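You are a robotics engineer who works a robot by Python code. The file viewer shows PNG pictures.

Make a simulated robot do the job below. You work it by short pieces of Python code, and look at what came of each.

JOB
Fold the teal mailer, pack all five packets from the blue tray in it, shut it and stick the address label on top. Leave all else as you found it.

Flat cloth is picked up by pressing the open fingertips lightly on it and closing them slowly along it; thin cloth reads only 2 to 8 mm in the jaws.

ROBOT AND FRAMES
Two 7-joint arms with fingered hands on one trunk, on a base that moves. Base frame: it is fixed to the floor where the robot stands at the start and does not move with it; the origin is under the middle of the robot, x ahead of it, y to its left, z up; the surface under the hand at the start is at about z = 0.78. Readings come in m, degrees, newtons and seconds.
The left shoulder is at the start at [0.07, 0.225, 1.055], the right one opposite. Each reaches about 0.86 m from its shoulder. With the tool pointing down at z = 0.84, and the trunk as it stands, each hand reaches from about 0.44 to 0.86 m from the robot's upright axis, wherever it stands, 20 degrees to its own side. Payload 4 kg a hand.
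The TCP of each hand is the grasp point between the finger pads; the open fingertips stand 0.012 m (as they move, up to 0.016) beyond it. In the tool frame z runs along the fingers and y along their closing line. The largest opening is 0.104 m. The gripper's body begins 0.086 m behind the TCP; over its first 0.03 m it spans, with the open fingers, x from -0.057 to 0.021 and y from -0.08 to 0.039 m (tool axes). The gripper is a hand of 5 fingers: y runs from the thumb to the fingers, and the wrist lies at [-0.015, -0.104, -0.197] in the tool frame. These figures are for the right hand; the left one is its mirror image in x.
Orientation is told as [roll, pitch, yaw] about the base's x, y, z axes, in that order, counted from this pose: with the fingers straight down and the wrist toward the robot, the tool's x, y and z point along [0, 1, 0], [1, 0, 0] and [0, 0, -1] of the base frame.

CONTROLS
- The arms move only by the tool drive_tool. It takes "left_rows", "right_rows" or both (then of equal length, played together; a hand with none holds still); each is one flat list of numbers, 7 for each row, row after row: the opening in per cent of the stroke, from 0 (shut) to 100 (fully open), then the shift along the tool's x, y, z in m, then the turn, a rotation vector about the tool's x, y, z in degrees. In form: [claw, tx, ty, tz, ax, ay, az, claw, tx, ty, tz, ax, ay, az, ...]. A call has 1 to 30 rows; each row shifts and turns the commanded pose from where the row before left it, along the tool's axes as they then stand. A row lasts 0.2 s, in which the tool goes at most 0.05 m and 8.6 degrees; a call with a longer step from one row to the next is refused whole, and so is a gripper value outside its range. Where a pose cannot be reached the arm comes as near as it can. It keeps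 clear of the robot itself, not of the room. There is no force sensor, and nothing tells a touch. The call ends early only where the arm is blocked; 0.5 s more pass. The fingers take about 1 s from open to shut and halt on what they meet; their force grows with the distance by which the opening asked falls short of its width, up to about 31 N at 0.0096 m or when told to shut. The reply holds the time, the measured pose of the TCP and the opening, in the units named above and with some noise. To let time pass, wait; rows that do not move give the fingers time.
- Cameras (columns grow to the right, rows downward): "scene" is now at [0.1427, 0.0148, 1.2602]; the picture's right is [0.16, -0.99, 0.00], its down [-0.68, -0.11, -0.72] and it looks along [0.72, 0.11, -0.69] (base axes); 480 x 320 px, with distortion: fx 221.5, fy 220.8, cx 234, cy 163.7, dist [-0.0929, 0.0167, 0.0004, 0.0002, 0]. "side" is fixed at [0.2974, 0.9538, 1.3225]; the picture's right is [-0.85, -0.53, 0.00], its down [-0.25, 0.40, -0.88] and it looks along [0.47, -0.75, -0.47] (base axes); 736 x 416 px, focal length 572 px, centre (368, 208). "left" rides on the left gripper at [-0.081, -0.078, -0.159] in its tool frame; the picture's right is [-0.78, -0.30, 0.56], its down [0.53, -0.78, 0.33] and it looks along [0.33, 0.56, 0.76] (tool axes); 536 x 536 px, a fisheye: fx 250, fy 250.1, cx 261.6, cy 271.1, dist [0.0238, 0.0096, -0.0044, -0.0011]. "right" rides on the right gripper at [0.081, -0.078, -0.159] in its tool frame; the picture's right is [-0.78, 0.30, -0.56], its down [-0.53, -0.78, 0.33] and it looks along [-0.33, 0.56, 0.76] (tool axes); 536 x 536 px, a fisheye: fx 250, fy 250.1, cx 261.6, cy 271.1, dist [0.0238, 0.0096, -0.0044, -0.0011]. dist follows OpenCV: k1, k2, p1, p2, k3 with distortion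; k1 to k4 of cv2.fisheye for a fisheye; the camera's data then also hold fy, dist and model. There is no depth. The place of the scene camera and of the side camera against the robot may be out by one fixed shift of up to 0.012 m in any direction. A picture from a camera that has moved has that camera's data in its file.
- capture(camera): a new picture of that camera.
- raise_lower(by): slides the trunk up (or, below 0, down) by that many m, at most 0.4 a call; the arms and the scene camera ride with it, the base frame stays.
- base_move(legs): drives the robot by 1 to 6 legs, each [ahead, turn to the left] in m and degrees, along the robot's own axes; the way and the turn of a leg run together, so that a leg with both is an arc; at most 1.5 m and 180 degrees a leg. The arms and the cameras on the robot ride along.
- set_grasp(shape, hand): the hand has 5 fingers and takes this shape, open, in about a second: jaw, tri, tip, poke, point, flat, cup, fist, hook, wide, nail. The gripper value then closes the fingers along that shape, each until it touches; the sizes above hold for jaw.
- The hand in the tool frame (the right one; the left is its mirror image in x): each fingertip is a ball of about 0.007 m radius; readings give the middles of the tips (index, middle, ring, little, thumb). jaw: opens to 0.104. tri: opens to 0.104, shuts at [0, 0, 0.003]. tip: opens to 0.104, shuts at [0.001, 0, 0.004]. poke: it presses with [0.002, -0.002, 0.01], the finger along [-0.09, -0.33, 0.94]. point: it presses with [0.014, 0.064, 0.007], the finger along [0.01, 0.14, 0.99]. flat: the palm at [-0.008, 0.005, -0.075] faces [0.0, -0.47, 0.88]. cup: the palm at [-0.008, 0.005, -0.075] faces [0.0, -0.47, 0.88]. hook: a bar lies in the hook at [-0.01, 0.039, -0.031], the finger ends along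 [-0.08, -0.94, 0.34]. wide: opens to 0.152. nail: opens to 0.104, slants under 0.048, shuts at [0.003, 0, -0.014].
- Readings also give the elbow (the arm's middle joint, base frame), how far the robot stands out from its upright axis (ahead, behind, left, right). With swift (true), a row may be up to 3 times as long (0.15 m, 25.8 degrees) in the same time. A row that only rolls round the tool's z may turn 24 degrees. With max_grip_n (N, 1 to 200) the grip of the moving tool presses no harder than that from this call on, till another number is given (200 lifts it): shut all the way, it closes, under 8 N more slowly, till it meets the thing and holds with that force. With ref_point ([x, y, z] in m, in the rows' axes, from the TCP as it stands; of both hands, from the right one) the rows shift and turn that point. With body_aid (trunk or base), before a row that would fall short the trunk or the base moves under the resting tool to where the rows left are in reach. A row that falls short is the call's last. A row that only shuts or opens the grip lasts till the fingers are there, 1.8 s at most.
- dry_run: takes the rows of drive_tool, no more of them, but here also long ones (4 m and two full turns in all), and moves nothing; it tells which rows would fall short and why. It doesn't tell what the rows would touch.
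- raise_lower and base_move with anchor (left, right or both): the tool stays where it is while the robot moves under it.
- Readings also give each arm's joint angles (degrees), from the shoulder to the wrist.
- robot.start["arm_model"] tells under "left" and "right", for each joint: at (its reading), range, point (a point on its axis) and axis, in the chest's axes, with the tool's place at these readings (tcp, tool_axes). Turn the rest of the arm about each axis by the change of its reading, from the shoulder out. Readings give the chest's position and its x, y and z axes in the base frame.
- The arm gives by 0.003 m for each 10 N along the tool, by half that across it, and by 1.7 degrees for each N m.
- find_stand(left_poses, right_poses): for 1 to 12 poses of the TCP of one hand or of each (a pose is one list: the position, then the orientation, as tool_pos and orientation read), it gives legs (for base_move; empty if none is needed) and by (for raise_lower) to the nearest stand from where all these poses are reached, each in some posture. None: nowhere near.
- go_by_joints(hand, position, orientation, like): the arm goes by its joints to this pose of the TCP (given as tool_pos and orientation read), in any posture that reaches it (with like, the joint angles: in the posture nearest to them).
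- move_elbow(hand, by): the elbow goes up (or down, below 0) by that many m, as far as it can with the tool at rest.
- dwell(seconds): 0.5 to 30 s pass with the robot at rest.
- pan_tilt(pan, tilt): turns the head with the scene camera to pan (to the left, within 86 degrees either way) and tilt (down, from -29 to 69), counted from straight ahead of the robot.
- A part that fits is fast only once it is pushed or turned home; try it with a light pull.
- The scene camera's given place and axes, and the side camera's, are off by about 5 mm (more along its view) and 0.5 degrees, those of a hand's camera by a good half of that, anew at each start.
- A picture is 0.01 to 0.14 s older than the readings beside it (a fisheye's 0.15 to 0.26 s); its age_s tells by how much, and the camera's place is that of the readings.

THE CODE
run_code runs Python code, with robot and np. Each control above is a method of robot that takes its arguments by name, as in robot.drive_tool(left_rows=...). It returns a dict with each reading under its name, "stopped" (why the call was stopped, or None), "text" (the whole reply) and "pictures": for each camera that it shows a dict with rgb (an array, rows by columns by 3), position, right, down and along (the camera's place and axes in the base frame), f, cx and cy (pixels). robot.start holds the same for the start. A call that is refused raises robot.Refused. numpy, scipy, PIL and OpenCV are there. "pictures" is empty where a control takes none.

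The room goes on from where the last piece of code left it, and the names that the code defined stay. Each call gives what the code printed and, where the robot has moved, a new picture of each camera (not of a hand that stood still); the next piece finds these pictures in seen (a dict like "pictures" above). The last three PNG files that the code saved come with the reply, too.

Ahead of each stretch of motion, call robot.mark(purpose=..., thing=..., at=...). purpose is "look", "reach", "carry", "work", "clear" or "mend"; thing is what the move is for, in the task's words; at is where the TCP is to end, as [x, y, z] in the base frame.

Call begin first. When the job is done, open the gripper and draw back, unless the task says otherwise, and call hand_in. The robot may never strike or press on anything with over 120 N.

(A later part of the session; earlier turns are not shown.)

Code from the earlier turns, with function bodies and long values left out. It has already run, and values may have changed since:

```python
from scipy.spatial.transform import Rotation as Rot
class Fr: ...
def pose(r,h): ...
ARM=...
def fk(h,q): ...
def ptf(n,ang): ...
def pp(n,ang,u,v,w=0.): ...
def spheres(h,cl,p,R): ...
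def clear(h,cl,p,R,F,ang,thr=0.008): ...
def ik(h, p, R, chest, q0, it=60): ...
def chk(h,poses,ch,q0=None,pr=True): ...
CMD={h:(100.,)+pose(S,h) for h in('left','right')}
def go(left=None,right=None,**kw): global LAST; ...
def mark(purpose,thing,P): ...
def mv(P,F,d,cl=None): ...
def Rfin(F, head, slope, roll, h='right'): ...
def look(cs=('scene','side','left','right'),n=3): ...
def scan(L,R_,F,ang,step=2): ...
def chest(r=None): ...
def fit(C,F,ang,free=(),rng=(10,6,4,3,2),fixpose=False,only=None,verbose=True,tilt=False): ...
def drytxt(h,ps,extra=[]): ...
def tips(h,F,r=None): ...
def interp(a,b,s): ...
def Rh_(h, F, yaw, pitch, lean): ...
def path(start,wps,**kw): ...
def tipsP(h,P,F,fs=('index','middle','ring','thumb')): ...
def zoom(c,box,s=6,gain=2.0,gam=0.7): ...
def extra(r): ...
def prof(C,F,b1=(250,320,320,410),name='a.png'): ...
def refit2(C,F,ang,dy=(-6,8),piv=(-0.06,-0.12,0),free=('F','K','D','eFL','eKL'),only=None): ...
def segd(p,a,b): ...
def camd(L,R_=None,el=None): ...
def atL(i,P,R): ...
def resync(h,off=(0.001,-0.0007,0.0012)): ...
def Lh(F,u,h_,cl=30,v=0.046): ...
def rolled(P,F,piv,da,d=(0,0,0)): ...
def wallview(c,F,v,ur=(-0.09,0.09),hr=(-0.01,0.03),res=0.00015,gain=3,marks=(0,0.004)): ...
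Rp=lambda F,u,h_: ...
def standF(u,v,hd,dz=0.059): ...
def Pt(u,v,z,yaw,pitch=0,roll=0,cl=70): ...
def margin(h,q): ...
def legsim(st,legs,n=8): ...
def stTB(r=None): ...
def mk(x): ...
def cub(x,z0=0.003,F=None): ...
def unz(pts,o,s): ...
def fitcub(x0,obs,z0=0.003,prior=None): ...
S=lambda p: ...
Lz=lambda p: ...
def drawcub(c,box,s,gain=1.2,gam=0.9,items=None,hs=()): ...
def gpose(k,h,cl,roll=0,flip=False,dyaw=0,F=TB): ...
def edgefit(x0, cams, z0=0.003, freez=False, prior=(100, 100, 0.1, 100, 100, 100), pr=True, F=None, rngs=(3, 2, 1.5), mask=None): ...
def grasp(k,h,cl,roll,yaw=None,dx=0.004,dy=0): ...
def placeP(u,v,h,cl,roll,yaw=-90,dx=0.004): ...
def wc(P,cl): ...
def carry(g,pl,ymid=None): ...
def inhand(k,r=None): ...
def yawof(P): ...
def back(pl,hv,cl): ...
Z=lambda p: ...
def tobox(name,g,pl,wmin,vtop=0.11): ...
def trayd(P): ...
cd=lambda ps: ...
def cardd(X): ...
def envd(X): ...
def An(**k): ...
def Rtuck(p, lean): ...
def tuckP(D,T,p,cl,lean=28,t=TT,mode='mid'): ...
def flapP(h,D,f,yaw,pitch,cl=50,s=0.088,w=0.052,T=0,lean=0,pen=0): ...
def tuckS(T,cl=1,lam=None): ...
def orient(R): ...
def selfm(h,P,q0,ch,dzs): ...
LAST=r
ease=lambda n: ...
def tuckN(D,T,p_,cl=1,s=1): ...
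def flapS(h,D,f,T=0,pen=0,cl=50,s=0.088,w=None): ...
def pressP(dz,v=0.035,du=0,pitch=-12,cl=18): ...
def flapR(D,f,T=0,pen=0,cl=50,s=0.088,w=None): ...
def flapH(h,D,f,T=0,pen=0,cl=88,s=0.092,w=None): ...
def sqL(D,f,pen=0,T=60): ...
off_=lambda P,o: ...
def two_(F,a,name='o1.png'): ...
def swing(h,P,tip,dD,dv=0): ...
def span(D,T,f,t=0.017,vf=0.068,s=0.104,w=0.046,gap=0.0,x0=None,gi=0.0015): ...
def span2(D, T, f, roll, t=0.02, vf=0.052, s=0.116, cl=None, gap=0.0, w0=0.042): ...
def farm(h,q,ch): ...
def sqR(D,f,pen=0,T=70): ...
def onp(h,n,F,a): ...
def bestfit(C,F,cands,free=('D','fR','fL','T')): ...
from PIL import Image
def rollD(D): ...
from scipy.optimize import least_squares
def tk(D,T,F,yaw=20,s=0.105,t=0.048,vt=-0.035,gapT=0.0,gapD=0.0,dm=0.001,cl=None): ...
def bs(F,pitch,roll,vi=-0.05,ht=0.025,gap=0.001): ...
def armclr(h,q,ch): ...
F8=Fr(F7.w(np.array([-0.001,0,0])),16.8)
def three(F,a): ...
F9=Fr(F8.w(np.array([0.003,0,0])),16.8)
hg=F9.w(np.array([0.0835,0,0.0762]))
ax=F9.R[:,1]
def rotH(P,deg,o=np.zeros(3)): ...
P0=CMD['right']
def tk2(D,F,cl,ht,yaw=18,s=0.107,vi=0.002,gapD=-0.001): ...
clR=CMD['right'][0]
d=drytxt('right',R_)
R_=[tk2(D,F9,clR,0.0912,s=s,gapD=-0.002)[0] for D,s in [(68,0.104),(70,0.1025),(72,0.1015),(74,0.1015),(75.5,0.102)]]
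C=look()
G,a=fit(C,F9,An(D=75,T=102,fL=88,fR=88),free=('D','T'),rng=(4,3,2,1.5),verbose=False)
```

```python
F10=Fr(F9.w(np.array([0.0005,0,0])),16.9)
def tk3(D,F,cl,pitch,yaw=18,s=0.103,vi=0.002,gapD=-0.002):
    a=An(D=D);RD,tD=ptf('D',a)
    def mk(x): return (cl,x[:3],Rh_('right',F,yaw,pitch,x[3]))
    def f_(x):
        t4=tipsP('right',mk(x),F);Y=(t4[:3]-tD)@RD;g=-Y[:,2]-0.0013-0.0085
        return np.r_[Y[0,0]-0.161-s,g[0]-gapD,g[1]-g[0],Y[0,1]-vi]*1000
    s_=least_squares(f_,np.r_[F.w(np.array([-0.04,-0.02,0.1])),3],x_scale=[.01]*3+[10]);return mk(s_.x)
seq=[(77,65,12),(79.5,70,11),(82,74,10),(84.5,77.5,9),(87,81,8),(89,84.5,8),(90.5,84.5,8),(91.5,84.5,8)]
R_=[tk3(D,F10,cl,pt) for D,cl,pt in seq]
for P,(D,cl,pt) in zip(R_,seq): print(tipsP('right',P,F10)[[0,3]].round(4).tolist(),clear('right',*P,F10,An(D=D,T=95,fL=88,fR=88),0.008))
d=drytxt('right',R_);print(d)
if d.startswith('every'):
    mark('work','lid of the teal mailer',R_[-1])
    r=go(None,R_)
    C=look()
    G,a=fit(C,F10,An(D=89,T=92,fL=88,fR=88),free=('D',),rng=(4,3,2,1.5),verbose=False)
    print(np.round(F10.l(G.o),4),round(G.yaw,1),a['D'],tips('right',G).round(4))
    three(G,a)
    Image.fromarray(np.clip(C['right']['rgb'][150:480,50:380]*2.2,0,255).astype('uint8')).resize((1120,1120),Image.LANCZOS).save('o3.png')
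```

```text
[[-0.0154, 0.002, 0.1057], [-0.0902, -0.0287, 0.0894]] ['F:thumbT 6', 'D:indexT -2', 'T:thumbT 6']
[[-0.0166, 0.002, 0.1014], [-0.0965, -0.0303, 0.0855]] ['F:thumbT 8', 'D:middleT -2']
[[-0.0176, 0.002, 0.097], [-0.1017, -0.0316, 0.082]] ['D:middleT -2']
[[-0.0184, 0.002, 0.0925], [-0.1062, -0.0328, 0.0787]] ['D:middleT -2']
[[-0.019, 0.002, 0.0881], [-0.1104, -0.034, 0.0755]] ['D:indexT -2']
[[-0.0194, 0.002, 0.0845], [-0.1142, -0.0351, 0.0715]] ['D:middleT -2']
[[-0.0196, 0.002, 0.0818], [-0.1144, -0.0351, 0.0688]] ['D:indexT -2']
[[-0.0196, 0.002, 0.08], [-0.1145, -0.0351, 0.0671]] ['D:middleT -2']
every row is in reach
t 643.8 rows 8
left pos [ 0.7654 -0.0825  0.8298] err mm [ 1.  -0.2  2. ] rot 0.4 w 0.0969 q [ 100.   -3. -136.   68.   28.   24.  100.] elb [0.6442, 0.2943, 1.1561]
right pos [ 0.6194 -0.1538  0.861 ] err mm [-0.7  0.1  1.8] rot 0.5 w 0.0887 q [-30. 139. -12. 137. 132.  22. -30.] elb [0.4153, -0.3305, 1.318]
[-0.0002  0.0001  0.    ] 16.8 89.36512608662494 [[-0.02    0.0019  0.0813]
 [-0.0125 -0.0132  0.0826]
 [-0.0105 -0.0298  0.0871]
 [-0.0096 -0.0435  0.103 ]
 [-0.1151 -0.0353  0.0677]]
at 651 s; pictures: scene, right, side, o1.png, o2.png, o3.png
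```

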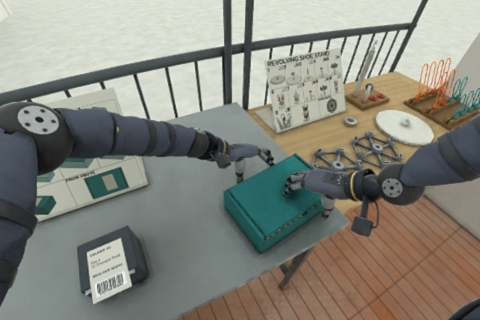

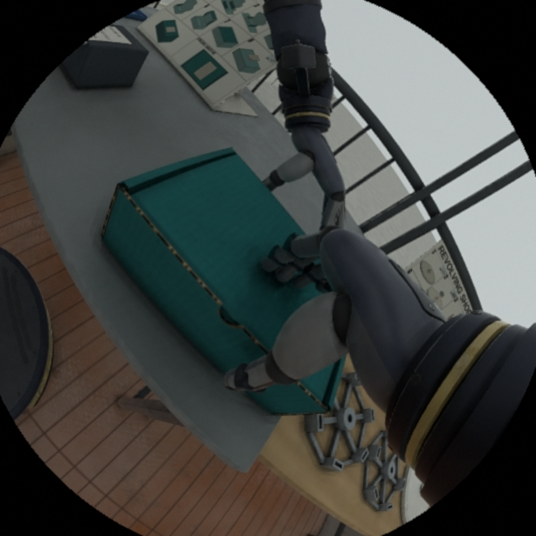

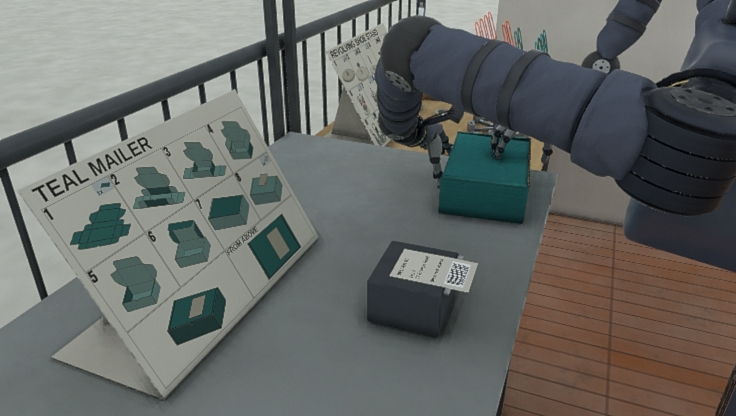

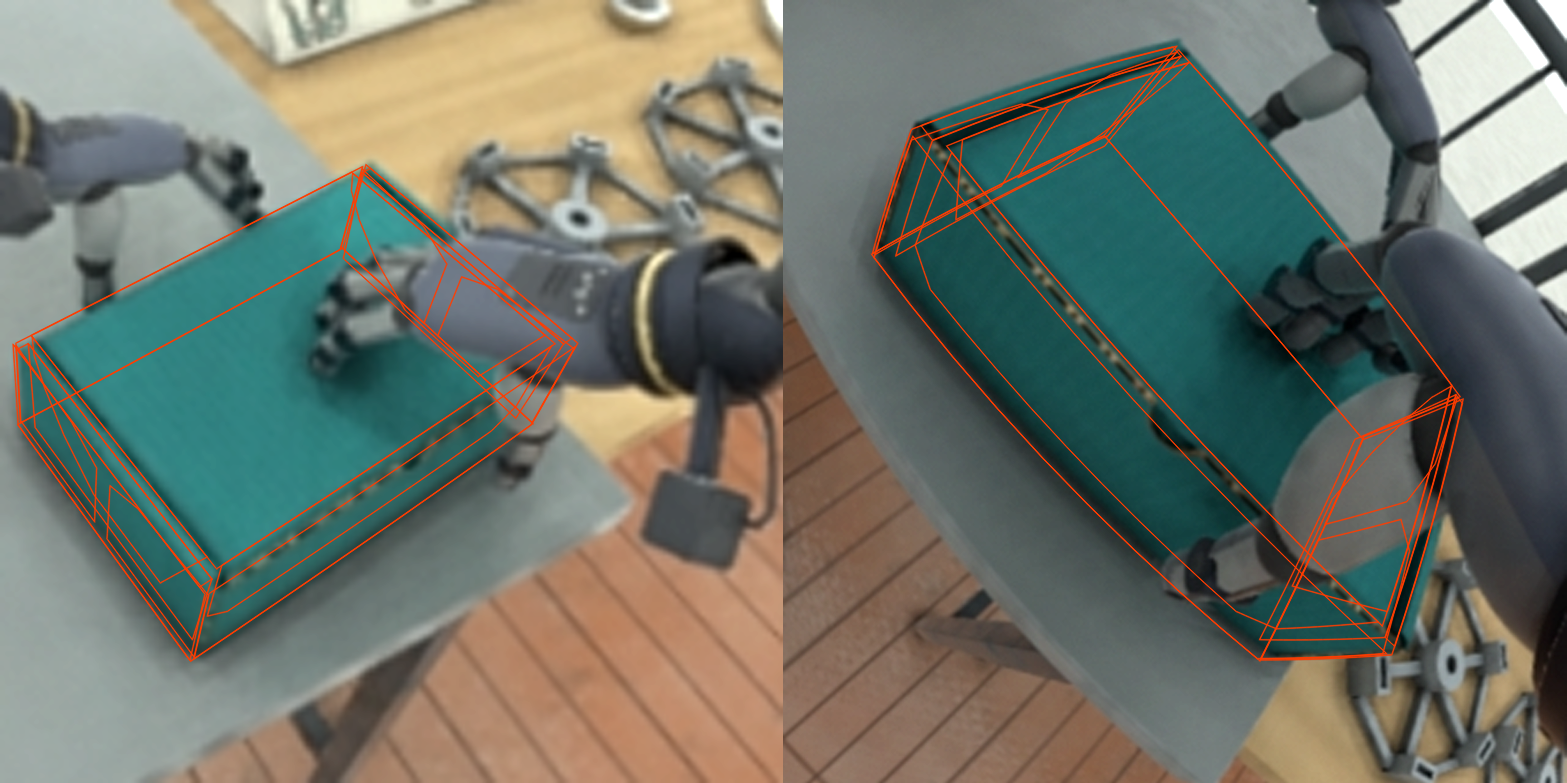

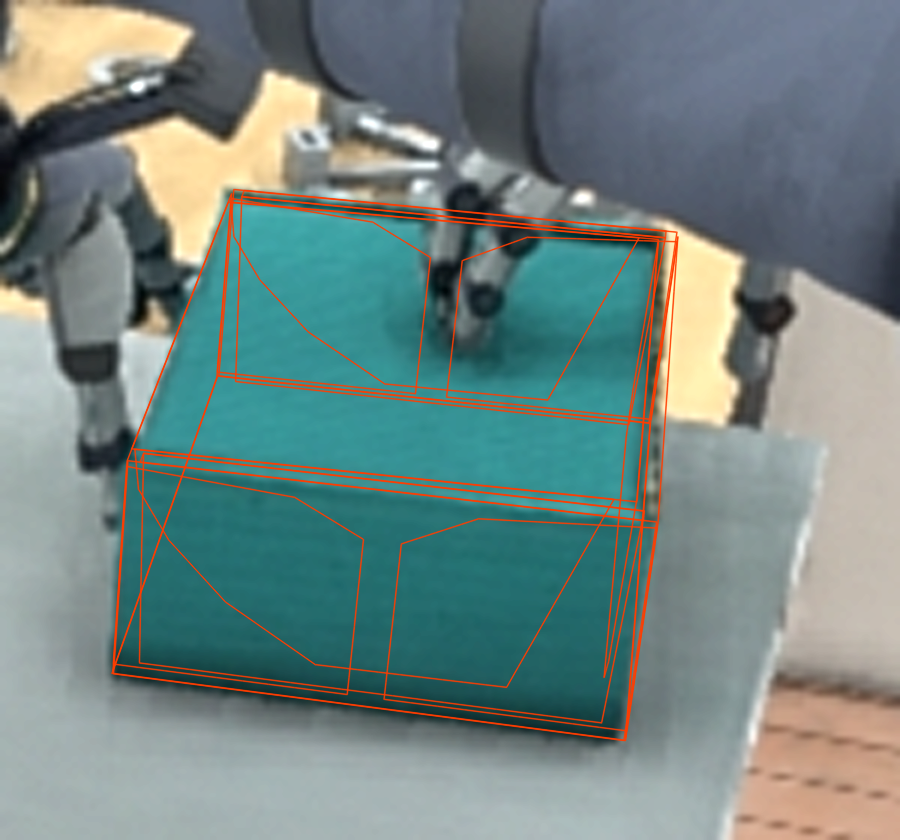

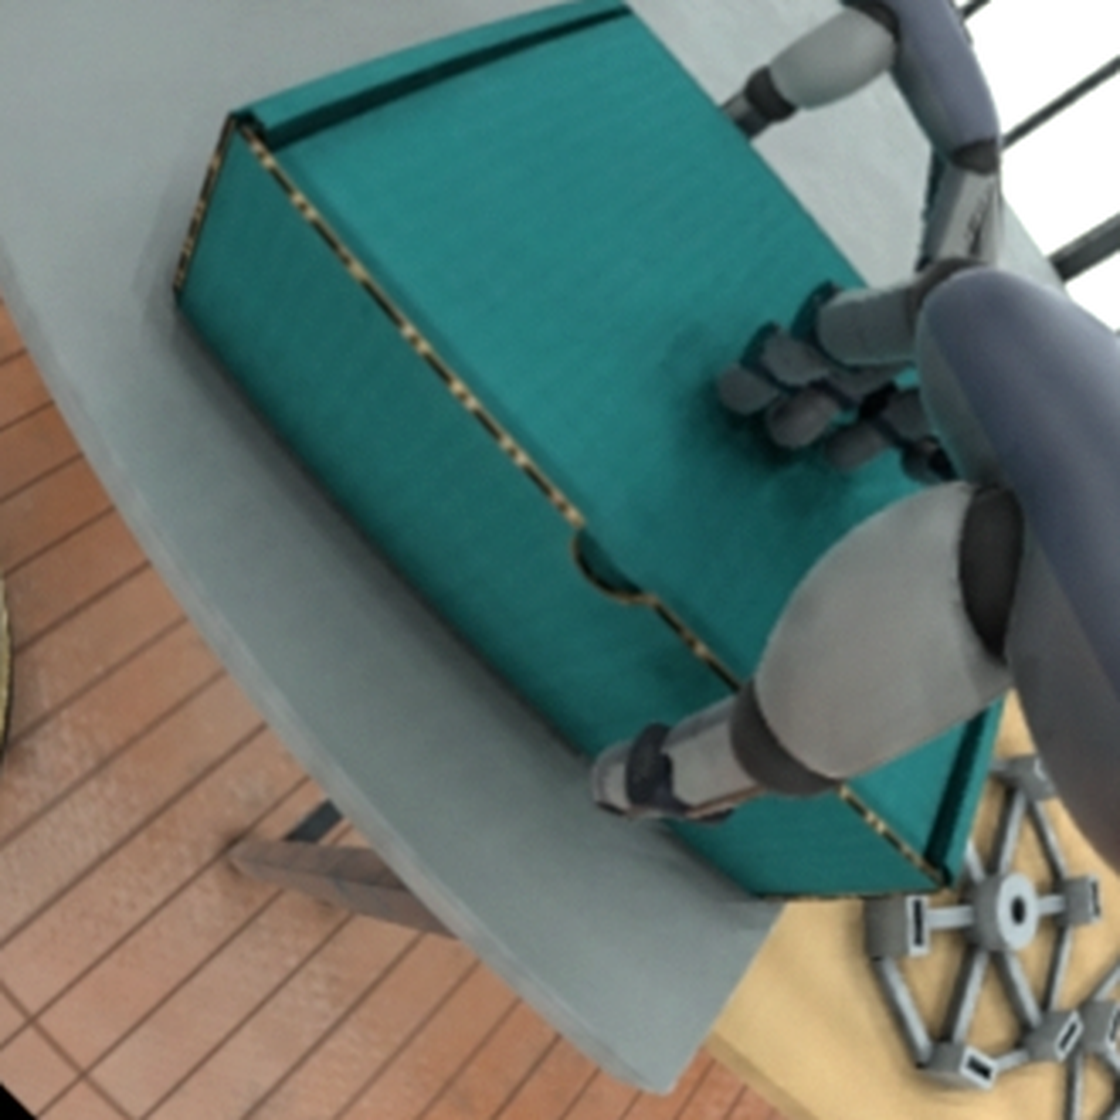

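```python
X,r_,N=spheres('left',0,np.zeros(3),np.eye(3))
for x,rr,n in zip(X,r_,N):
    if n.startswith(('thumb','index','cam','palm','wrist')): print(n,x.round(3),round(rr,3))
```

```text
indexT [-0.006  0.007  0.004] 0.007
indexT [-0.006  0.01  -0.001] 0.007
indexT [-0.006  0.013 -0.005] 0.007
indexT [-0.006  0.016 -0.01 ] 0.007
indexM [-0.006  0.016 -0.01 ] 0.008
indexM [-0.007  0.019 -0.015] 0.008
indexM [-0.008  0.022 -0.019] 0.008
indexM [-0.008  0.025 -0.024] 0.008
indexM [-0.009  0.028 -0.029] 0.008
indexP [-0.009  0.028 -0.029] 0.01
indexP [-0.009  0.028 -0.034] 0.01
indexP [-0.01   0.029 -0.039] 0.01
indexP [-0.01   0.029 -0.045] 0.01
indexP [-0.01   0.029 -0.05 ] 0.01
indexP [-0.011  0.03  -0.055] 0.01
indexP [-0.011  0.03  -0.06 ] 0.01
indexP [-0.011  0.03  -0.066] 0.01
indexP [-0.012  0.031 -0.071] 0.01
indexP [-0.012  0.031 -0.076] 0.01
palm [-0.012  0.031 -0.076] 0.014
palm [-0.011  0.027 -0.078] 0.014
palm [-0.011  0.022 -0.081] 0.014
palm [-0.01   0.018 -0.083] 0.014
palm [-0.009  0.013 -0.085] 0.014
palm [-0.008  0.009 -0.087] 0.014
palm [-0.008  0.004 -0.09 ] 0.014
palm [-0.007 -0.    -0.092] 0.014
palm [-0.006 -0.005 -0.094] 0.014
palm [-0.006 -0.009 -0.097] 0.014
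palm [-0.005 -0.014 -0.099] 0.014
palm [-0.004 -0.018 -0.101] 0.014
palm [-0.003 -0.023 -0.104] 0.014
palm [-0.003 -0.027 -0.106] 0.014
palm [-0.002 -0.032 -0.108] 0.014
palm [-0.001 -0.036 -0.11 ] 0.014
palm [-0.001 -0.041 -0.113] 0.014
palm [ 0.    -0.045 -0.115] 0.014
palm [ 0.01   0.031 -0.075] 0.014
palm [ 0.01   0.027 -0.077] 0.014
palm [ 0.01   0.022 -0.08 ] 0.014
palm [ 0.01   0.018 -0.082] 0.014
palm [ 0.011  0.013 -0.084] 0.014
palm [ 0.011  0.009 -0.087] 0.014
palm [ 0.011  0.004 -0.089] 0.014
palm [ 0.011 -0.    -0.091] 0.014
palm [ 0.011 -0.005 -0.094] 0.014
palm [ 0.011 -0.009 -0.096] 0.014
palm [ 0.011 -0.014 -0.099] 0.014
palm [ 0.011 -0.018 -0.101] 0.014
palm [ 0.012 -0.023 -0.103] 0.014
palm [ 0.012 -0.027 -0.106] 0.014
palm [ 0.012 -0.032 -0.108] 0.014
palm [ 0.012 -0.036 -0.11 ] 0.014
palm [ 0.012 -0.041 -0.113] 0.014
palm [ 0.012 -0.045 -0.115] 0.014
palm [ 0.03   0.026 -0.073] 0.014
palm [ 0.03   0.022 -0.076] 0.014
palm [ 0.029  0.017 -0.078] 0.014
palm [ 0.029  0.013 -0.081] 0.014
palm [ 0.028  0.008 -0.083] 0.014
palm [ 0.028  0.004 -0.086] 0.014
palm [ 0.027 -0.001 -0.089] 0.014
palm [ 0.027 -0.005 -0.091] 0.014
palm [ 0.027 -0.009 -0.094] 0.014
palm [ 0.026 -0.014 -0.097] 0.014
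palm [ 0.026 -0.018 -0.099] 0.014
palm [ 0.025 -0.023 -0.102] 0.014
palm [ 0.025 -0.027 -0.105] 0.014
palm [ 0.025 -0.032 -0.107] 0.014
palm [ 0.024 -0.036 -0.11 ] 0.014
palm [ 0.024 -0.041 -0.112] 0.014
palm [ 0.023 -0.045 -0.115] 0.014
palm [ 0.047  0.018 -0.076] 0.014
palm [ 0.046  0.014 -0.079] 0.014
palm [ 0.045  0.01  -0.081] 0.014
palm [ 0.044  0.005 -0.084] 0.014
palm [ 0.043  0.001 -0.086] 0.014
palm [ 0.042 -0.003 -0.089] 0.014
palm [ 0.041 -0.007 -0.092] 0.014
palm [ 0.04  -0.011 -0.094] 0.014
palm [ 0.039 -0.016 -0.097] 0.014
palm [ 0.038 -0.02  -0.099] 0.014
palm [ 0.037 -0.024 -0.102] 0.014
palm [ 0.036 -0.028 -0.105] 0.014
palm [ 0.035 -0.032 -0.107] 0.014
palm [ 0.035 -0.037 -0.11 ] 0.014
palm [ 0.034 -0.041 -0.112] 0.014
palm [ 0.033 -0.045 -0.115] 0.014
thumbT [ 0.    -0.008  0.003] 0.007
thumbT [ 0.    -0.011 -0.002] 0.007
thumbT [ 0.    -0.013 -0.007] 0.007
thumbT [ 0.    -0.016 -0.012] 0.007
thumbM [ 0.    -0.016 -0.012] 0.01
thumbM [-0.001 -0.018 -0.017] 0.01
thumbM [-0.001 -0.02  -0.021] 0.01
thumbM [-0.002 -0.022 -0.026] 0.01
thumbM [-0.003 -0.024 -0.031] 0.01
thumbM [-0.003 -0.026 -0.035] 0.01
thumbM [-0.004 -0.028 -0.04 ] 0.01
thumbP [-0.004 -0.028 -0.04 ] 0.016
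thumbP [-0.004 -0.028 -0.045] 0.016
thumbP [-0.004 -0.028 -0.05 ] 0.016
thumbP [-0.004 -0.028 -0.055] 0.016
thumbP [-0.005 -0.028 -0.06 ] 0.016
thumbP [-0.005 -0.027 -0.065] 0.016
thumbP [-0.005 -0.027 -0.07 ] 0.016
thumbP [-0.005 -0.027 -0.075] 0.016
thumbP [-0.005 -0.027 -0.08 ] 0.016
wrist [ 0.015 -0.104 -0.197] 0.047
cam [-0.083 -0.083 -0.166] 0.024
cam [-0.075 -0.083 -0.168] 0.01
cam [-0.07  -0.083 -0.168] 0.01
cam [-0.065 -0.083 -0.168] 0.01
cam [-0.06  -0.083 -0.168] 0.01
cam [-0.055 -0.083 -0.168] 0.01
cam [-0.05  -0.083 -0.168] 0.01
cam [-0.045 -0.083 -0.168] 0.01
cam [-0.04  -0.083 -0.168] 0.01
cam [-0.035 -0.083 -0.168] 0.01
cam [-0.03  -0.083 -0.168] 0.01
cam [-0.025 -0.083 -0.168] 0.01
cam [-0.02  -0.083 -0.168] 0.01
cam [-0.015 -0.083 -0.168] 0.01
cam [-0.01  -0.083 -0.168] 0.01
cam [-0.005 -0.083 -0.168] 0.01
cam [ 0.    -0.083 -0.168] 0.01
at 651 s; pictures: none, as the robot has not moved
```

```python
C=look(n=6)
def crop(c,box,s,g=1.3):
    x0,y0,x1,y1=box;return Image.fromarray(np.clip(c['rgb'][y0:y1,x0:x1]*g,0,255).astype('uint8')).resize(((x1-x0)*s,(y1-y0)*s),Image.BICUBIC)
crop(C['side'],(355,230,495,345),9).save('a.png');crop(C['scene'],(65,215,165,315),10).save('b.png')
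print(tips('left',F10).round(3))
```

```text
[[ 0.09  -0.041  0.056]
 [ 0.106 -0.052  0.055]
 [ 0.122 -0.051  0.052]
 [ 0.143 -0.044  0.065]
 [ 0.091  0.064  0.031]]
at 666 s; pictures: a.png, b.png
```

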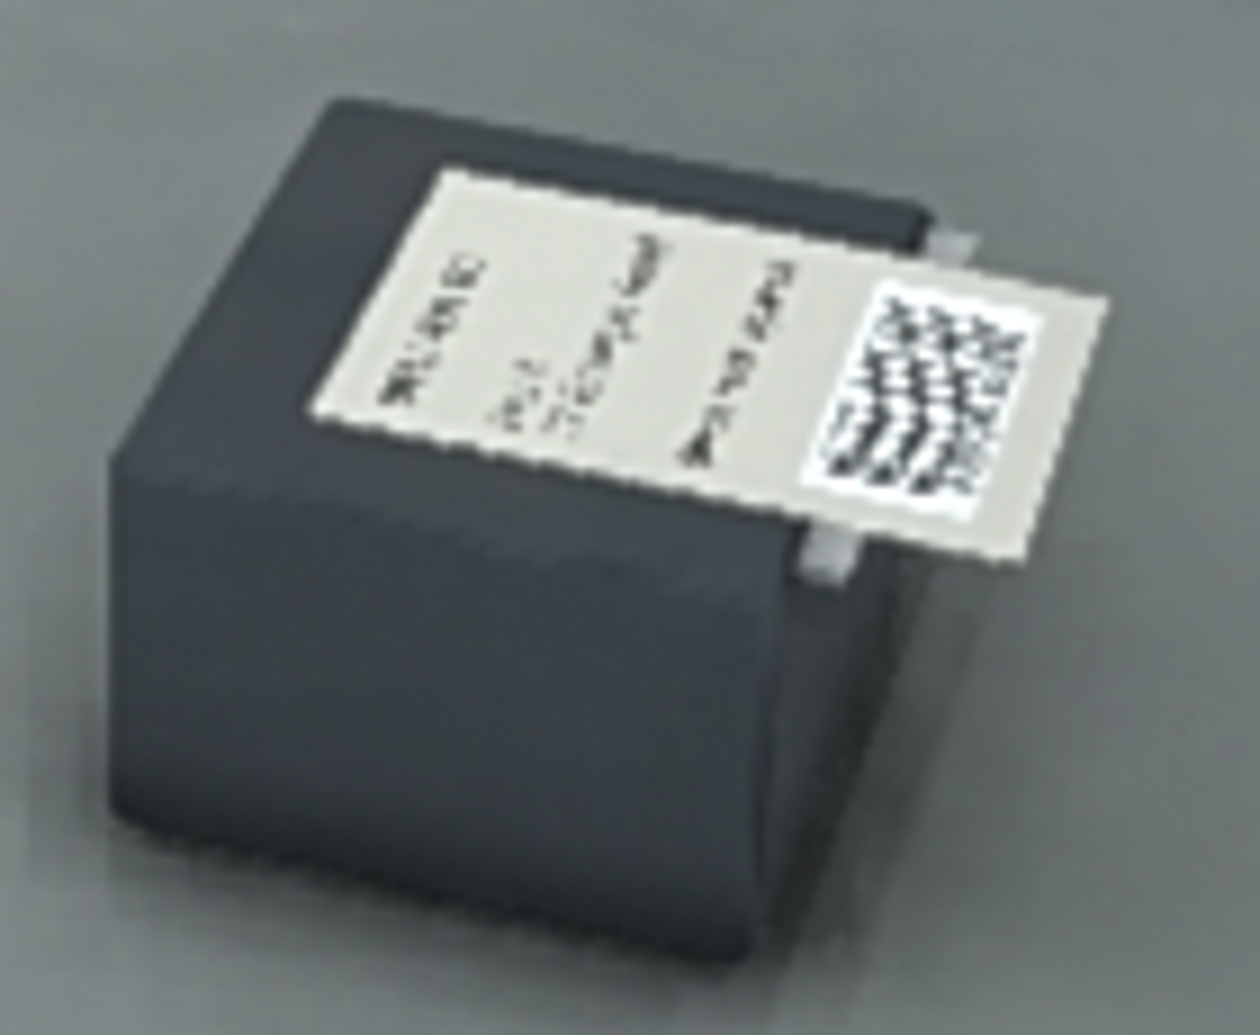

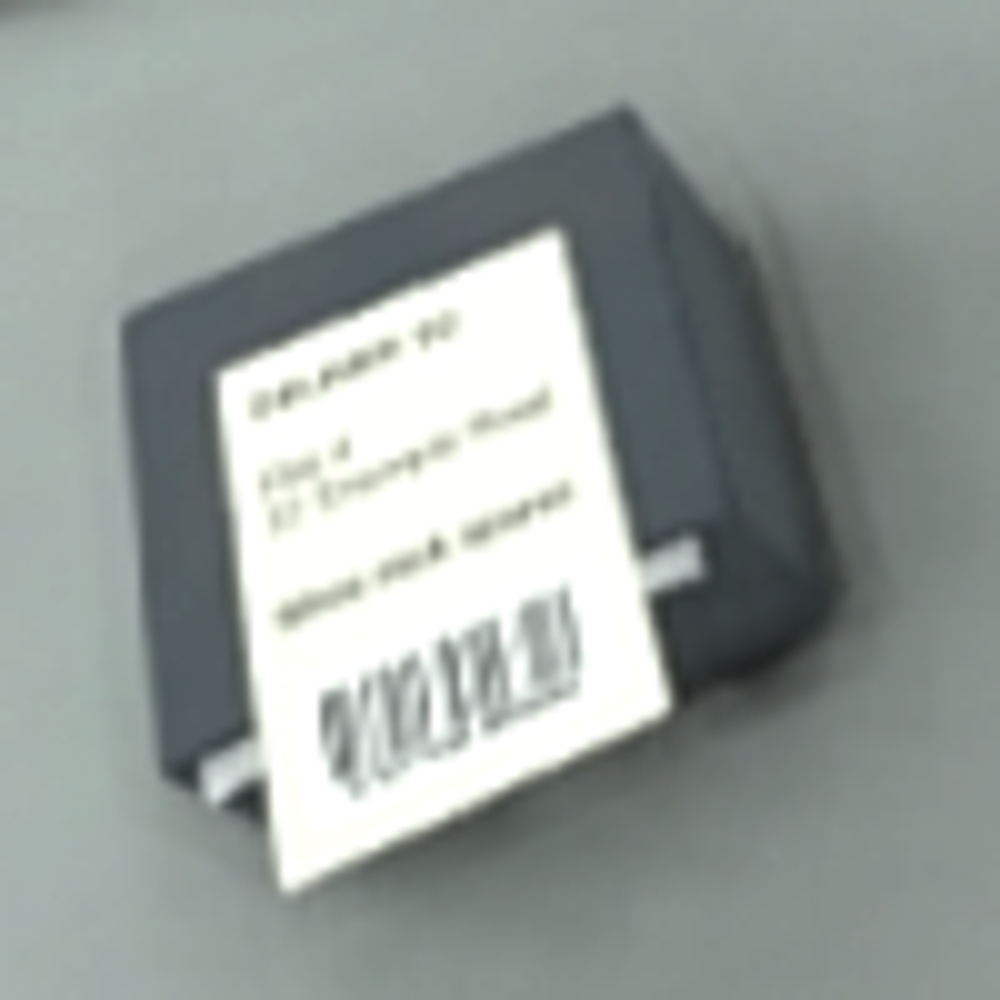

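```python
LF=Fr(np.array([0.5367,0.3011,0.854]),12.4)
st0=LAST['robot x, y, heading'];ch0=chest();print(st0,ch0.o,ch0.yaw)
def chAfter(legs):
    x,y,h=legsim(st0,legs)[-1];B0_=Fr([st0[0],st0[1],0],st0[2]);B1_=Fr([x,y,0],h);return Fr(B1_.w(B0_.l(ch0.o)),ch0.yaw+h-st0[2])
def graspP(dl,sg=20,u=0.012,v=0.0,cl=0): return (cl,LF.w(np.array([u,v,0])),Rfin(LF,dl,sg,0,'left'))
def placeP(Pg,tilt,F=F10,vc=-0.0,uf=0.0575):
    # label frame with far edge on the lid
    Rl=F.R@Rot.from_euler('y',tilt,degrees=True).as_matrix();far=F.w(np.array([uf,vc,0.079]));o=far-Rl@np.array([0.115,0,0])
    return (Pg[0],o+Rl@LF.l(Pg[1]),Rl@LF.R.T@Pg[2])
for legs in ([(-0.15,0)],[(-0.2,0)],[(-0.2,-10)],[(-0.25,-15)],[(-0.2,-20)]):
    c1=chAfter(legs);print('legs',legs,c1.o.round(3))
    for dl in (-20,-35):
        Pg=graspP(dl);q=np.array([20,30,-20,110,-60,-40,0.])
        best=None
        for q0 in ([0,40,-30,110,90,-50,0],[0,30,0,110,60,-40,0],[20,50,-30,120,120,-50,0]):
            q,ep,er,el=ik('left',Pg[1],Pg[2],c1,np.array(q0,float))
            Pp=placeP(Pg,14);q2=q
            for s in np.linspace(0,1,6)[1:]:
                Pi=interp(Pg,Pp,s);q2,ep2,er2,el2=ik('left',Pi[1],Pi[2],c1,q2)
            print('  ',dl,np.round(q),'%.0f'%ep,el.round(2),'|',np.round(q2),'%.0f'%ep2,el2.round(2),armclr('left',q2,c1))
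```

```text
[0.2345, 0.1292, -4.2] [0.237  0.1283 1.1159] -4.128887829831808
legs [(-0.15, 0)] [0.087 0.139 1.116]
   -20 [-29.  17. -10. 125.  52.  20. -45.] 0 [0.04 0.46 0.83] | [ 46. -21. -82.  65. 129.  84. -87.] 0 [0.38 0.21 0.91] {'table': 108, 'label': 124}
   -20 [-30.  10.  -6. 125.  32.  15. -28.] 0 [0.03 0.42 0.83] | [ 46. -21. -82.  65. 129.  84. -87.] 0 [0.38 0.21 0.91] {'table': 108, 'label': 124}
   -20 [-28.  24. -15. 125.  65.  27. -55.] 0 [0.06 0.49 0.84] | [ 46. -21. -82.  65. 129.  84. -87.] 0 [0.38 0.21 0.91] {'table': 108, 'label': 124}
   -35 [-26.  39. -14. 122.  52.  25. -27.] 0 [0.09 0.57 0.87] | [ 20. -21. -52.  77. -78. -44.  82.] 0 [0.28 0.22 0.84] {'table': 100}
   -35 [-28.  31.  -9. 122.  35.  20. -13.] 0 [0.07 0.54 0.86] | [ 20. -21. -52.  77. -78. -44.  82.] 0 [0.28 0.22 0.84] {'table': 100}
   -35 [-23.  45. -20. 122.  63.  32. -35.] 0 [0.11 0.59 0.89] | [ 25. -18. -58.  77. 108.  50. -96.] 0 [0.3  0.23 0.84] {'table': 100}
legs [(-0.2, 0)] [0.038 0.143 1.116]
   -20 [-20.  12.  -8. 119.  50.  14. -44.] 0 [0.03 0.44 0.81] | [ 57. -21. -90.  57. 143.  81. -78.] 2 [0.37 0.21 0.95] {'table': 121}
   -20 [-21.   8.  -5. 119.  33.  11. -28.] 0 [0.03 0.41 0.8 ] | [ 57. -21. -90.  57. 143.  81. -78.] 2 [0.37 0.21 0.95] {'table': 121}
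   -20 [-18.  22. -15. 119.  71.  23. -60.] 0 [0.05 0.49 0.82] | [ 57. -21. -90.  57. 143.  81. -78.] 2 [0.37 0.21 0.95] {'table': 121}
   -35 [-16.  36. -16. 116.  53.  21. -26.] 0 [0.08 0.56 0.85] | [ 29. -21. -51.  67. -75. -43.  87.] 0 [0.27 0.22 0.86] {'table': 100}
   -35 [-17.  32. -13. 116.  43.  18. -18.] 0 [0.07 0.54 0.84] | [ 29. -21. -51.  67. -75. -43.  87.] 0 [0.27 0.22 0.86] {'table': 100}
   -35 [-13.  43. -23. 116.  66.  28. -35.] 0 [0.1  0.58 0.87] | [ 35. -17. -60.  67. 113.  50. -89.] 0 [0.3  0.23 0.87] {'table': 100}
legs [(-0.2, -10)] [0.04  0.16  1.116]
   -20 [-29.  10.  -0. 124.  50.  18. -44.] 0 [0.04 0.45 0.82] | [ 35. -21. -52.  62. 106.  68. -94.] 0 [0.31 0.19 0.87] {'table': 121}
   -20 [-29.   5.   3. 124.  33.  14. -29.] 0 [0.03 0.42 0.82] | [ 35. -21. -52.  62. 106.  68. -94.] 0 [0.31 0.19 0.87] {'table': 121}
   -20 [-29.  17.  -5. 124.  64.  24. -55.] 0 [0.05 0.48 0.83] | [ 35. -21. -52.  62. 106.  68. -94.] 0 [0.31 0.19 0.87] {'table': 121}
   -35 [-30.  33.  -4. 121.  52.  24. -27.] 0 [0.09 0.56 0.87] | [ 22. -21. -37.  75. -83. -39.  81.] 0 [0.26 0.2  0.84] {'table': 100}
   -35 [-30.  27.   0. 121.  36.  19. -14.] 0 [0.07 0.54 0.85] | [ 22. -21. -37.  75. -83. -39.  81.] 0 [0.26 0.2  0.84] {'table': 100}
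   -35 [-29.  40.  -9. 121.  64.  31. -36.] 0 [0.11 0.59 0.88] | [ 22. -21. -37.  75. -83. -39.  81.] 0 [0.26 0.2  0.84] {'table': 100}
legs [(-0.25, -15)] [-0.007  0.178  1.116]
   -20 [-24.   6.   5. 120.  51.  15. -46.] 0 [0.04 0.44 0.81] | [ 39. -21. -42.  54. 102.  63. -91.] 0 [0.28 0.18 0.89] {'table': 121}
   -20 [-24.   2.   8. 120.  33.  12. -30.] 0 [0.03 0.42 0.81] | [ 39. -21. -42.  54. 102.  63. -91.] 0 [0.28 0.18 0.89] {'table': 121}
   -20 [-24.  13.   1. 120.  66.  21. -57.] 0 [0.05 0.47 0.81] | [ 39. -21. -42.  54. 102.  63. -91.] 0 [0.28 0.18 0.89] {'table': 121}
   -35 [-26.  30.   0. 118.  54.  21. -28.] 0 [0.08 0.56 0.85] | [ 28. -21. -27.  68. -87. -35.  85.] 0 [0.24 0.2  0.86] {'table': 100}
   -35 [-26.  24.   4. 118.  38.  17. -15.] 0 [0.07 0.54 0.84] | [ 28. -21. -27.  68. -87. -35.  85.] 0 [0.24 0.2  0.86] {'table': 100}
   -35 [-26.  38.  -5. 118.  66.  28. -37.] 0 [0.11 0.59 0.87] | [ 29. -19. -29.  68.  96.  37. -94.] 0 [0.25 0.2  0.85] {'table': 100}
legs [(-0.2, -20)] [0.044 0.176 1.116]
   -20 [-38.   8.   6. 127.  52.  24. -44.] 0 [0.05 0.47 0.85] | [ 27. -21. -35.  70.  93.  62. -99.] 0 [0.28 0.17 0.85] {'table': 121}
   -20 [-37.   0.  10. 127.  33.  19. -28.] 0 [0.03 0.43 0.84] | [ 27. -21. -35.  70.  93.  62. -99.] 0 [0.28 0.17 0.85] {'table': 121}
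   -20 [-39.  11.   4. 127.  58.  27. -49.] 0 [0.06 0.49 0.85] | [ 27. -21. -35.  70.  93.  62. -99.] 0 [0.28 0.17 0.85] {'table': 121}
   -35 [-43.  40.  -0. 125.  66.  39. -38.] 0 [0.14 0.61 0.92] | [  20.  -16.  -31.   82.   98.   42. -102.] 0 [0.27 0.21 0.83] {'table': 100}
   -35 [-42.  21.  10. 125.  35.  23. -14.] 0 [0.08 0.54 0.87] | [ 17. -21. -25.  82. -87. -36.  77.] 0 [0.25 0.19 0.83] {'table': 100}
   -35 [-43.  34.   3. 125.  59.  34. -34.] 0 [0.12 0.59 0.9 ] | [  17.  -21.  -25.   82.   93.   36. -103.] 0 [0.25 0.19 0.83] {'table': 100}
at 666 s; pictures: none, as the robot has not moved
```

```python
def graspH(h,dl,sg=20,u=0.012,v=0.0,cl=0): return (cl,LF.w(np.array([u,v,0])),Rfin(LF,dl,sg,0,h))
def manifold(h,P,c1,zs,q0):
    pl=c1.l(P[1]);Rl=c1.R.T@P[2];q=np.array(q0,float);m=ARM[h]
    for z in zs:
        def f(q):
            pp_,RR,pts,_=fk(h,q);return np.r_[(pp_-pl)*1000,Rot.from_matrix(RR@Rl.T).as_rotvec()*150,(c1.w(pts[3])[2]-z)*300]
        s=least_squares(f,np.clip(q,m['rng'][:,0]+.1,m['rng'][:,1]-.1),bounds=(m['rng'][:,0],m['rng'][:,1]),max_nfev=40);q=s.x
        print('     z %.2f'%z,np.round(q),'res %.1f'%np.linalg.norm(s.fun),np.round(c1.w(fk(h,q)[2][3]),2))
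for legs in ([(-0.15,0)],[(-0.17,10)]):
    c1=chAfter(legs);print(legs)
    for dl in (20,35):
        Pg=graspH('right',dl);print(' right pick',dl);manifold('right',Pg,c1,(0.84,0.9,0.97),[20,0,-40,100,90,20,-50])
        print(' right place',dl);manifold('right',placeP(Pg,14),c1,(0.86,0.93),[0,30,-10,110,60,20,-30])
c1=chAfter([(-0.15,0)])
for dl in (-35,-50):
    print(' left place',dl);manifold('left',placeP(graspH('left',dl),14),c1,(0.86,0.92,0.98),[25,-18,-58,77,108,50,-96])
```

```text
[(-0.15, 0)]
 right pick 20
     z 0.84 [ 33.   9. -87.  97. 102.  52. -76.] res 0.0 [ 0.32 -0.13  0.84]
     z 0.90 [  50.    7. -106.   97.  114.   69.  -70.] res 0.0 [ 0.39 -0.13  0.9 ]
     z 0.97 [  66.   -0. -123.   97.  127.   85.  -61.] res 0.0 [ 0.44 -0.09  0.97]
 right place 20
     z 0.86 [  4.  39.  -4. 103. -63.  30. 111.] res 0.0 [ 0.16 -0.3   0.86]
     z 0.93 [ 10.  56. -23. 103. -15.  18.  75.] res 0.0 [ 0.17 -0.36  0.93]
 right pick 35
     z 0.84 [ 31.  14. -79.  97.  88.  30. -58.] res 0.0 [ 0.31 -0.16  0.84]
     z 0.90 [  49.   14. -100.   97.  101.   48.  -56.] res 0.0 [ 0.38 -0.17  0.9 ]
     z 0.97 [  65.    8. -119.   97.  113.   66.  -50.] res 0.0 [ 0.43 -0.14  0.97]
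 right place 35
     z 0.86 [ 12.  36.  -3.  89. -54.  52. 107.] res 0.0 [ 0.2  -0.29  0.86]
     z 0.93 [ 19.  54. -27.  89. -21.  40.  86.] res 0.0 [ 0.2  -0.36  0.93]
[(-0.17, 10)]
 right pick 20
     z 0.84 [ 31.  14. -81.  99. 102.  55. -78.] res 0.0 [ 0.34 -0.14  0.84]
     z 0.90 [  49.   14. -102.   99.  114.   73.  -71.] res 0.0 [ 0.41 -0.13  0.9 ]
     z 0.97 [  65.    8. -121.   99.  127.   88.  -62.] res 0.0 [ 0.46 -0.09  0.97]
 right place 20
     z 0.86 [ -9.  38.  12. 106. -62.  29. 111.] res 0.0 [ 0.16 -0.3   0.86]
     z 0.93 [-11.  56.  -1. 106. -15.  17.  74.] res 0.0 [ 0.17 -0.36  0.93]
 right pick 35
     z 0.84 [ 28.  20. -72. 100.  90.  33. -62.] res 0.0 [ 0.32 -0.17  0.84]
     z 0.90 [ 47.  22. -95. 100. 103.  51. -59.] res 0.0 [ 0.4  -0.17  0.9 ]
     z 0.97 [  65.   17. -117.  100.  114.   69.  -52.] res 0.0 [ 0.45 -0.14  0.97]
 right place 35
     z 0.86 [  0.  38.  11.  93. -53.  51. 107.] res 0.0 [ 0.2  -0.3   0.86]
     z 0.93 [ -1.  56.  -6.  93. -21.  39.  85.] res 0.0 [ 0.21 -0.36  0.93]
 left place -35
     z 0.86 [ 35. -13. -70.  77. 118.  60. -91.] res 0.0 [0.35 0.25 0.86]
     z 0.92 [ 52. -10. -90.  77. 136.  75. -79.] res 0.0 [0.42 0.26 0.92]
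     z 0.98 [  66.  -12. -105.   77.  151.   84.  -67.] res 0.0 [0.46 0.25 0.98]
 left place -50
     z 0.86 [ 38.  -4. -71.  82. 122.  45. -83.] res 0.0 [0.37 0.3  0.86]
     z 0.92 [ 53.  -1. -90.  82. 132.  59. -70.] res 0.0 [0.44 0.31 0.92]
     z 0.98 [  66.   -3. -105.   82.  143.   69.  -59.] res 0.0 [0.47 0.3  0.98]
at 666 s; pictures: none, as the robot has not moved
```

```python
P0=CMD['right'];r1=mv(P0,F10,[-0.002,0,0.012]);r2=mv(P0,F10,[0.0,-0.008,0.04])
R_=path(P0,[r1+(0.006,),r2+(0.014,)]);
Q0=CMD['left'];l1=mv(Q0,F10,[0.014,0,0.004]);l2=mv(Q0,F10,[0.022,0.006,0.04])
L=path(Q0,[l1+(0.008,),l2+(0.018,)],n=len(R_))
print(len(R_),len(L),drytxt('right',R_),drytxt('left',L))
mark('clear','teal mailer',R_[-1])
r=go(L,R_)
C=look()
a90=An(D=90,T=90,fL=88,fR=88)
G,a=fit(C,F10,An(D=89,T=92,fL=88,fR=88),free=('D',),rng=(4,3,2,1.5),verbose=False)
print(np.round(F10.l(G.o),4),round(G.yaw,1),a['D'])
crop(C['side'],(420,100,570,240),6,1.8).save('a.png');crop(C['right'],(60,130,380,450),3,2.2).save('b.png')
```

```text
5 5 every row is in reach every row is in reach
t 670.2 rows 5
left pos [ 0.7837 -0.0717  0.8683] err mm [-0.  -1.6  0.5] rot 0.4 w 0.0969 q [ 102.    1. -131.   67.   12.   27.  114.] elb [0.6473, 0.3155, 1.1679]
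right pos [ 0.6228 -0.1611  0.9003] err mm [0.4 0.4 1.1] rot 0.2 w 0.0876 q [-18. 137. -14. 138. 130.  12. -26.] elb [0.3674, -0.3393, 1.3339]
[-0.0003 -0.      0.    ] 17.1 89.39676495605484
at 677 s; pictures: scene, right, left, side, a.png, b.png
```

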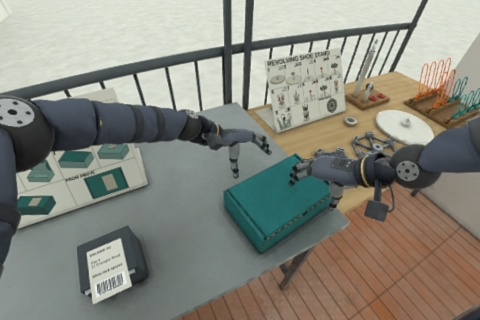

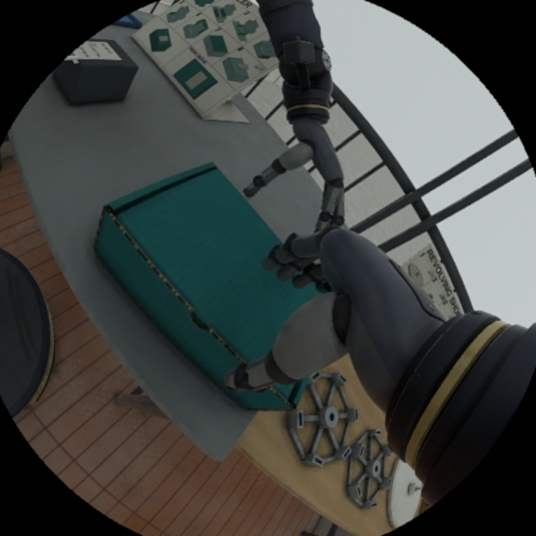

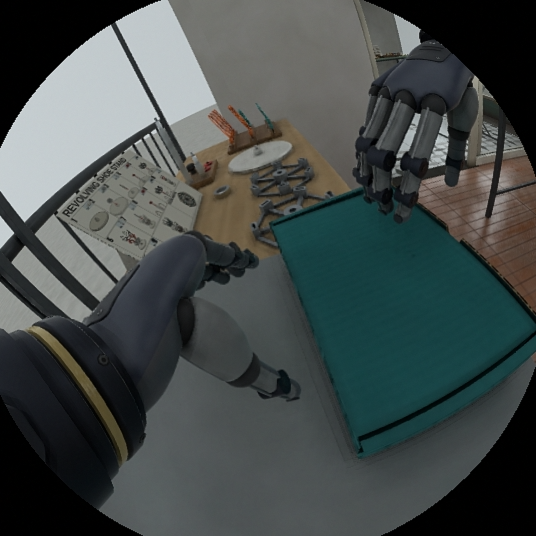

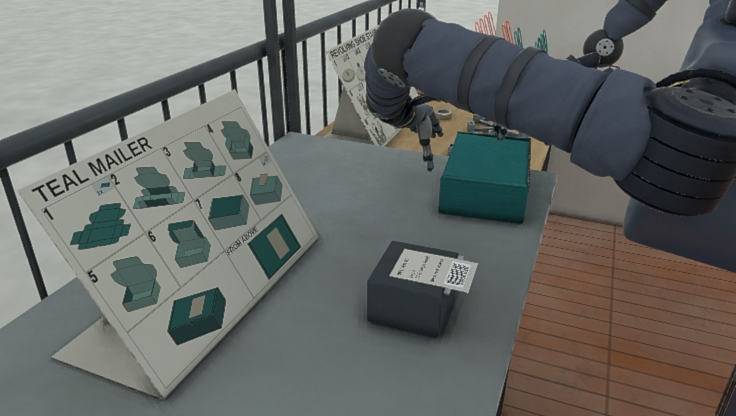

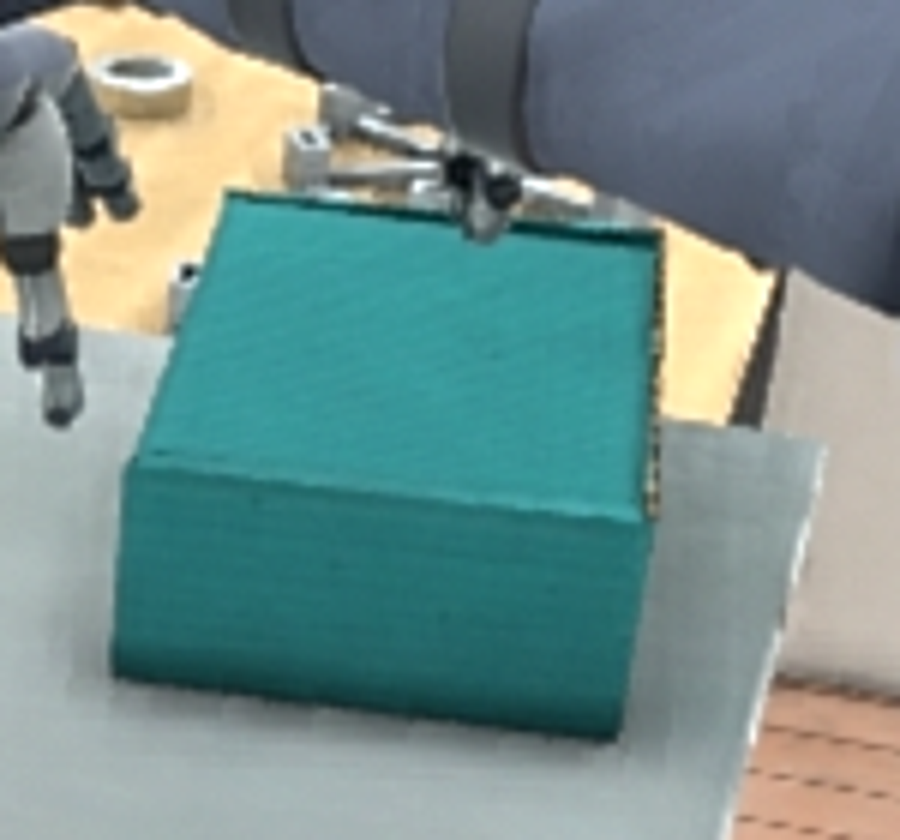

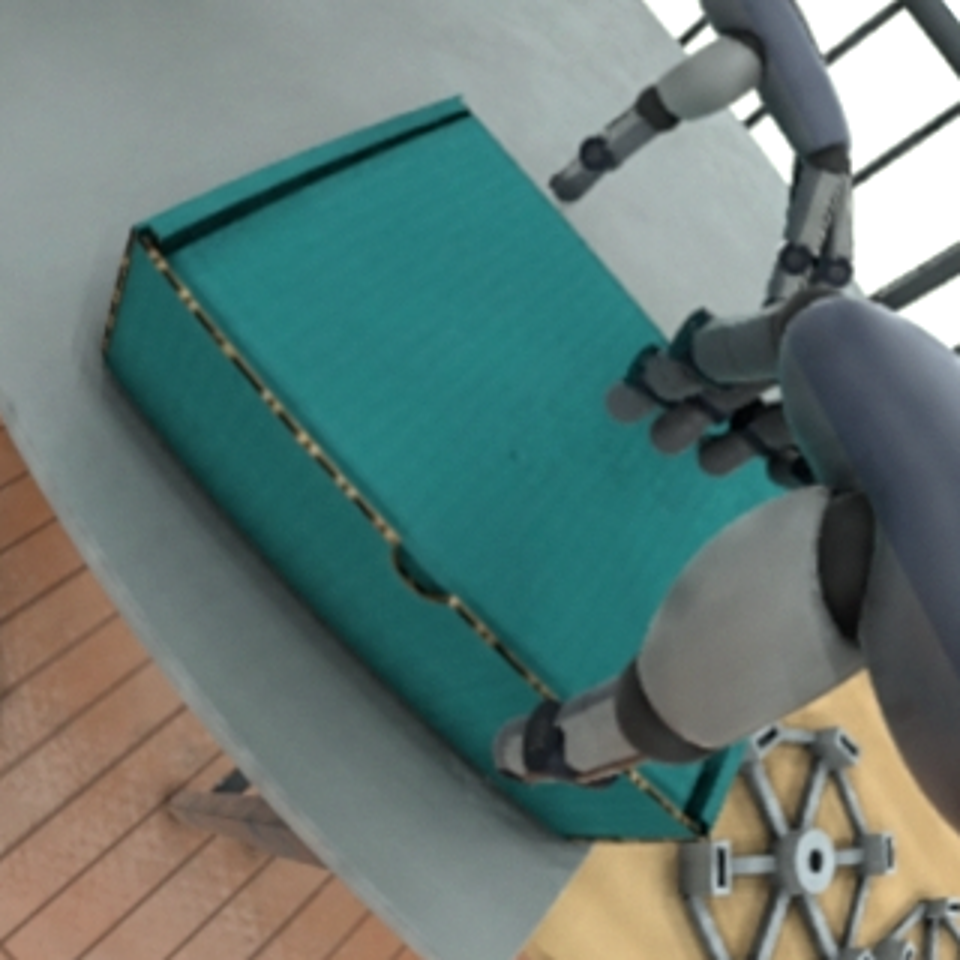

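```python
W=Fr(np.zeros(3),0)
ch=chest()
Lm=(50,np.array([0.765,0.06,0.96]),Rfin(W,-52,52,0,'left'))
Q0=CMD['left'];L=path(Q0,[mv(interp(Q0,Lm,0.25),F10,[0.01,0,0.025]),Lm],v=0.035)
P0=CMD['right'];Rp=(20,np.array([0.70,-0.33,0.985]),Rh_('right',F10,18,10,3))
R_=path(P0,[mv(interp(P0,Rp,0.25),F10,[0,0,0.018]),Rp],v=0.035)
n=max(len(L),len(R_));L=path(Q0,[mv(interp(Q0,Lm,0.25),F10,[0.01,0,0.025]),Lm],n=n);R_=path(P0,[mv(interp(P0,Rp,0.25),F10,[0,0,0.018]),Rp],n=n)
print(n,drytxt('left',L),drytxt('right',R_))
scan(L,R_,F10,a90,1)
chk('left',L[::2]+[L[-1]],ch,LAST['left_joint angles']);chk('right',R_[::2]+[R_[-1]],ch,LAST['right_joint angles'])
```

```text
6 every row is in reach every row is in reach
0 [] [] indexT-ringT 125
1 [] [] indexT-indexM 150
2 [] [] indexT-indexM 183
3 [] [] indexT-indexP 226
4 [] [] indexT-indexP 276
5 [] [] indexT-indexP 333
5 [] [] indexT-indexP 333
   [ 106.    7. -129.   77.   12.   19.  112.] err 0 mm 0 deg elbow [0.64 0.35 1.19]
   [ 108.   19. -124.   94.    9.    1.  108.] err 0 mm 0 deg elbow [0.63 0.42 1.21]
   [ 106.   32. -119.  112.   -0.  -20.  107.] err 0 mm 0 deg elbow [0.61 0.49 1.19]
   [ 102.   38. -117.  120.   -7.  -31.  106.] err 0 mm 0 deg elbow [0.6  0.52 1.16]
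   [ -8. 128. -16. 134. 129.  -2. -28.] err 0 mm 0 deg elbow [ 0.32 -0.37  1.31]
   [  3. 117. -17. 122. 136. -23. -38.] err 0 mm 0 deg elbow [ 0.28 -0.4   1.26]
   [  2. 109. -11. 106. 141. -39. -46.] err 0 mm 0 deg elbow [ 0.28 -0.41  1.22]
   [ -5. 107.  -3.  97. 144. -46. -51.] err 0 mm 0 deg elbow [ 0.3  -0.42  1.21]
at 680 s; pictures: scene, side
```

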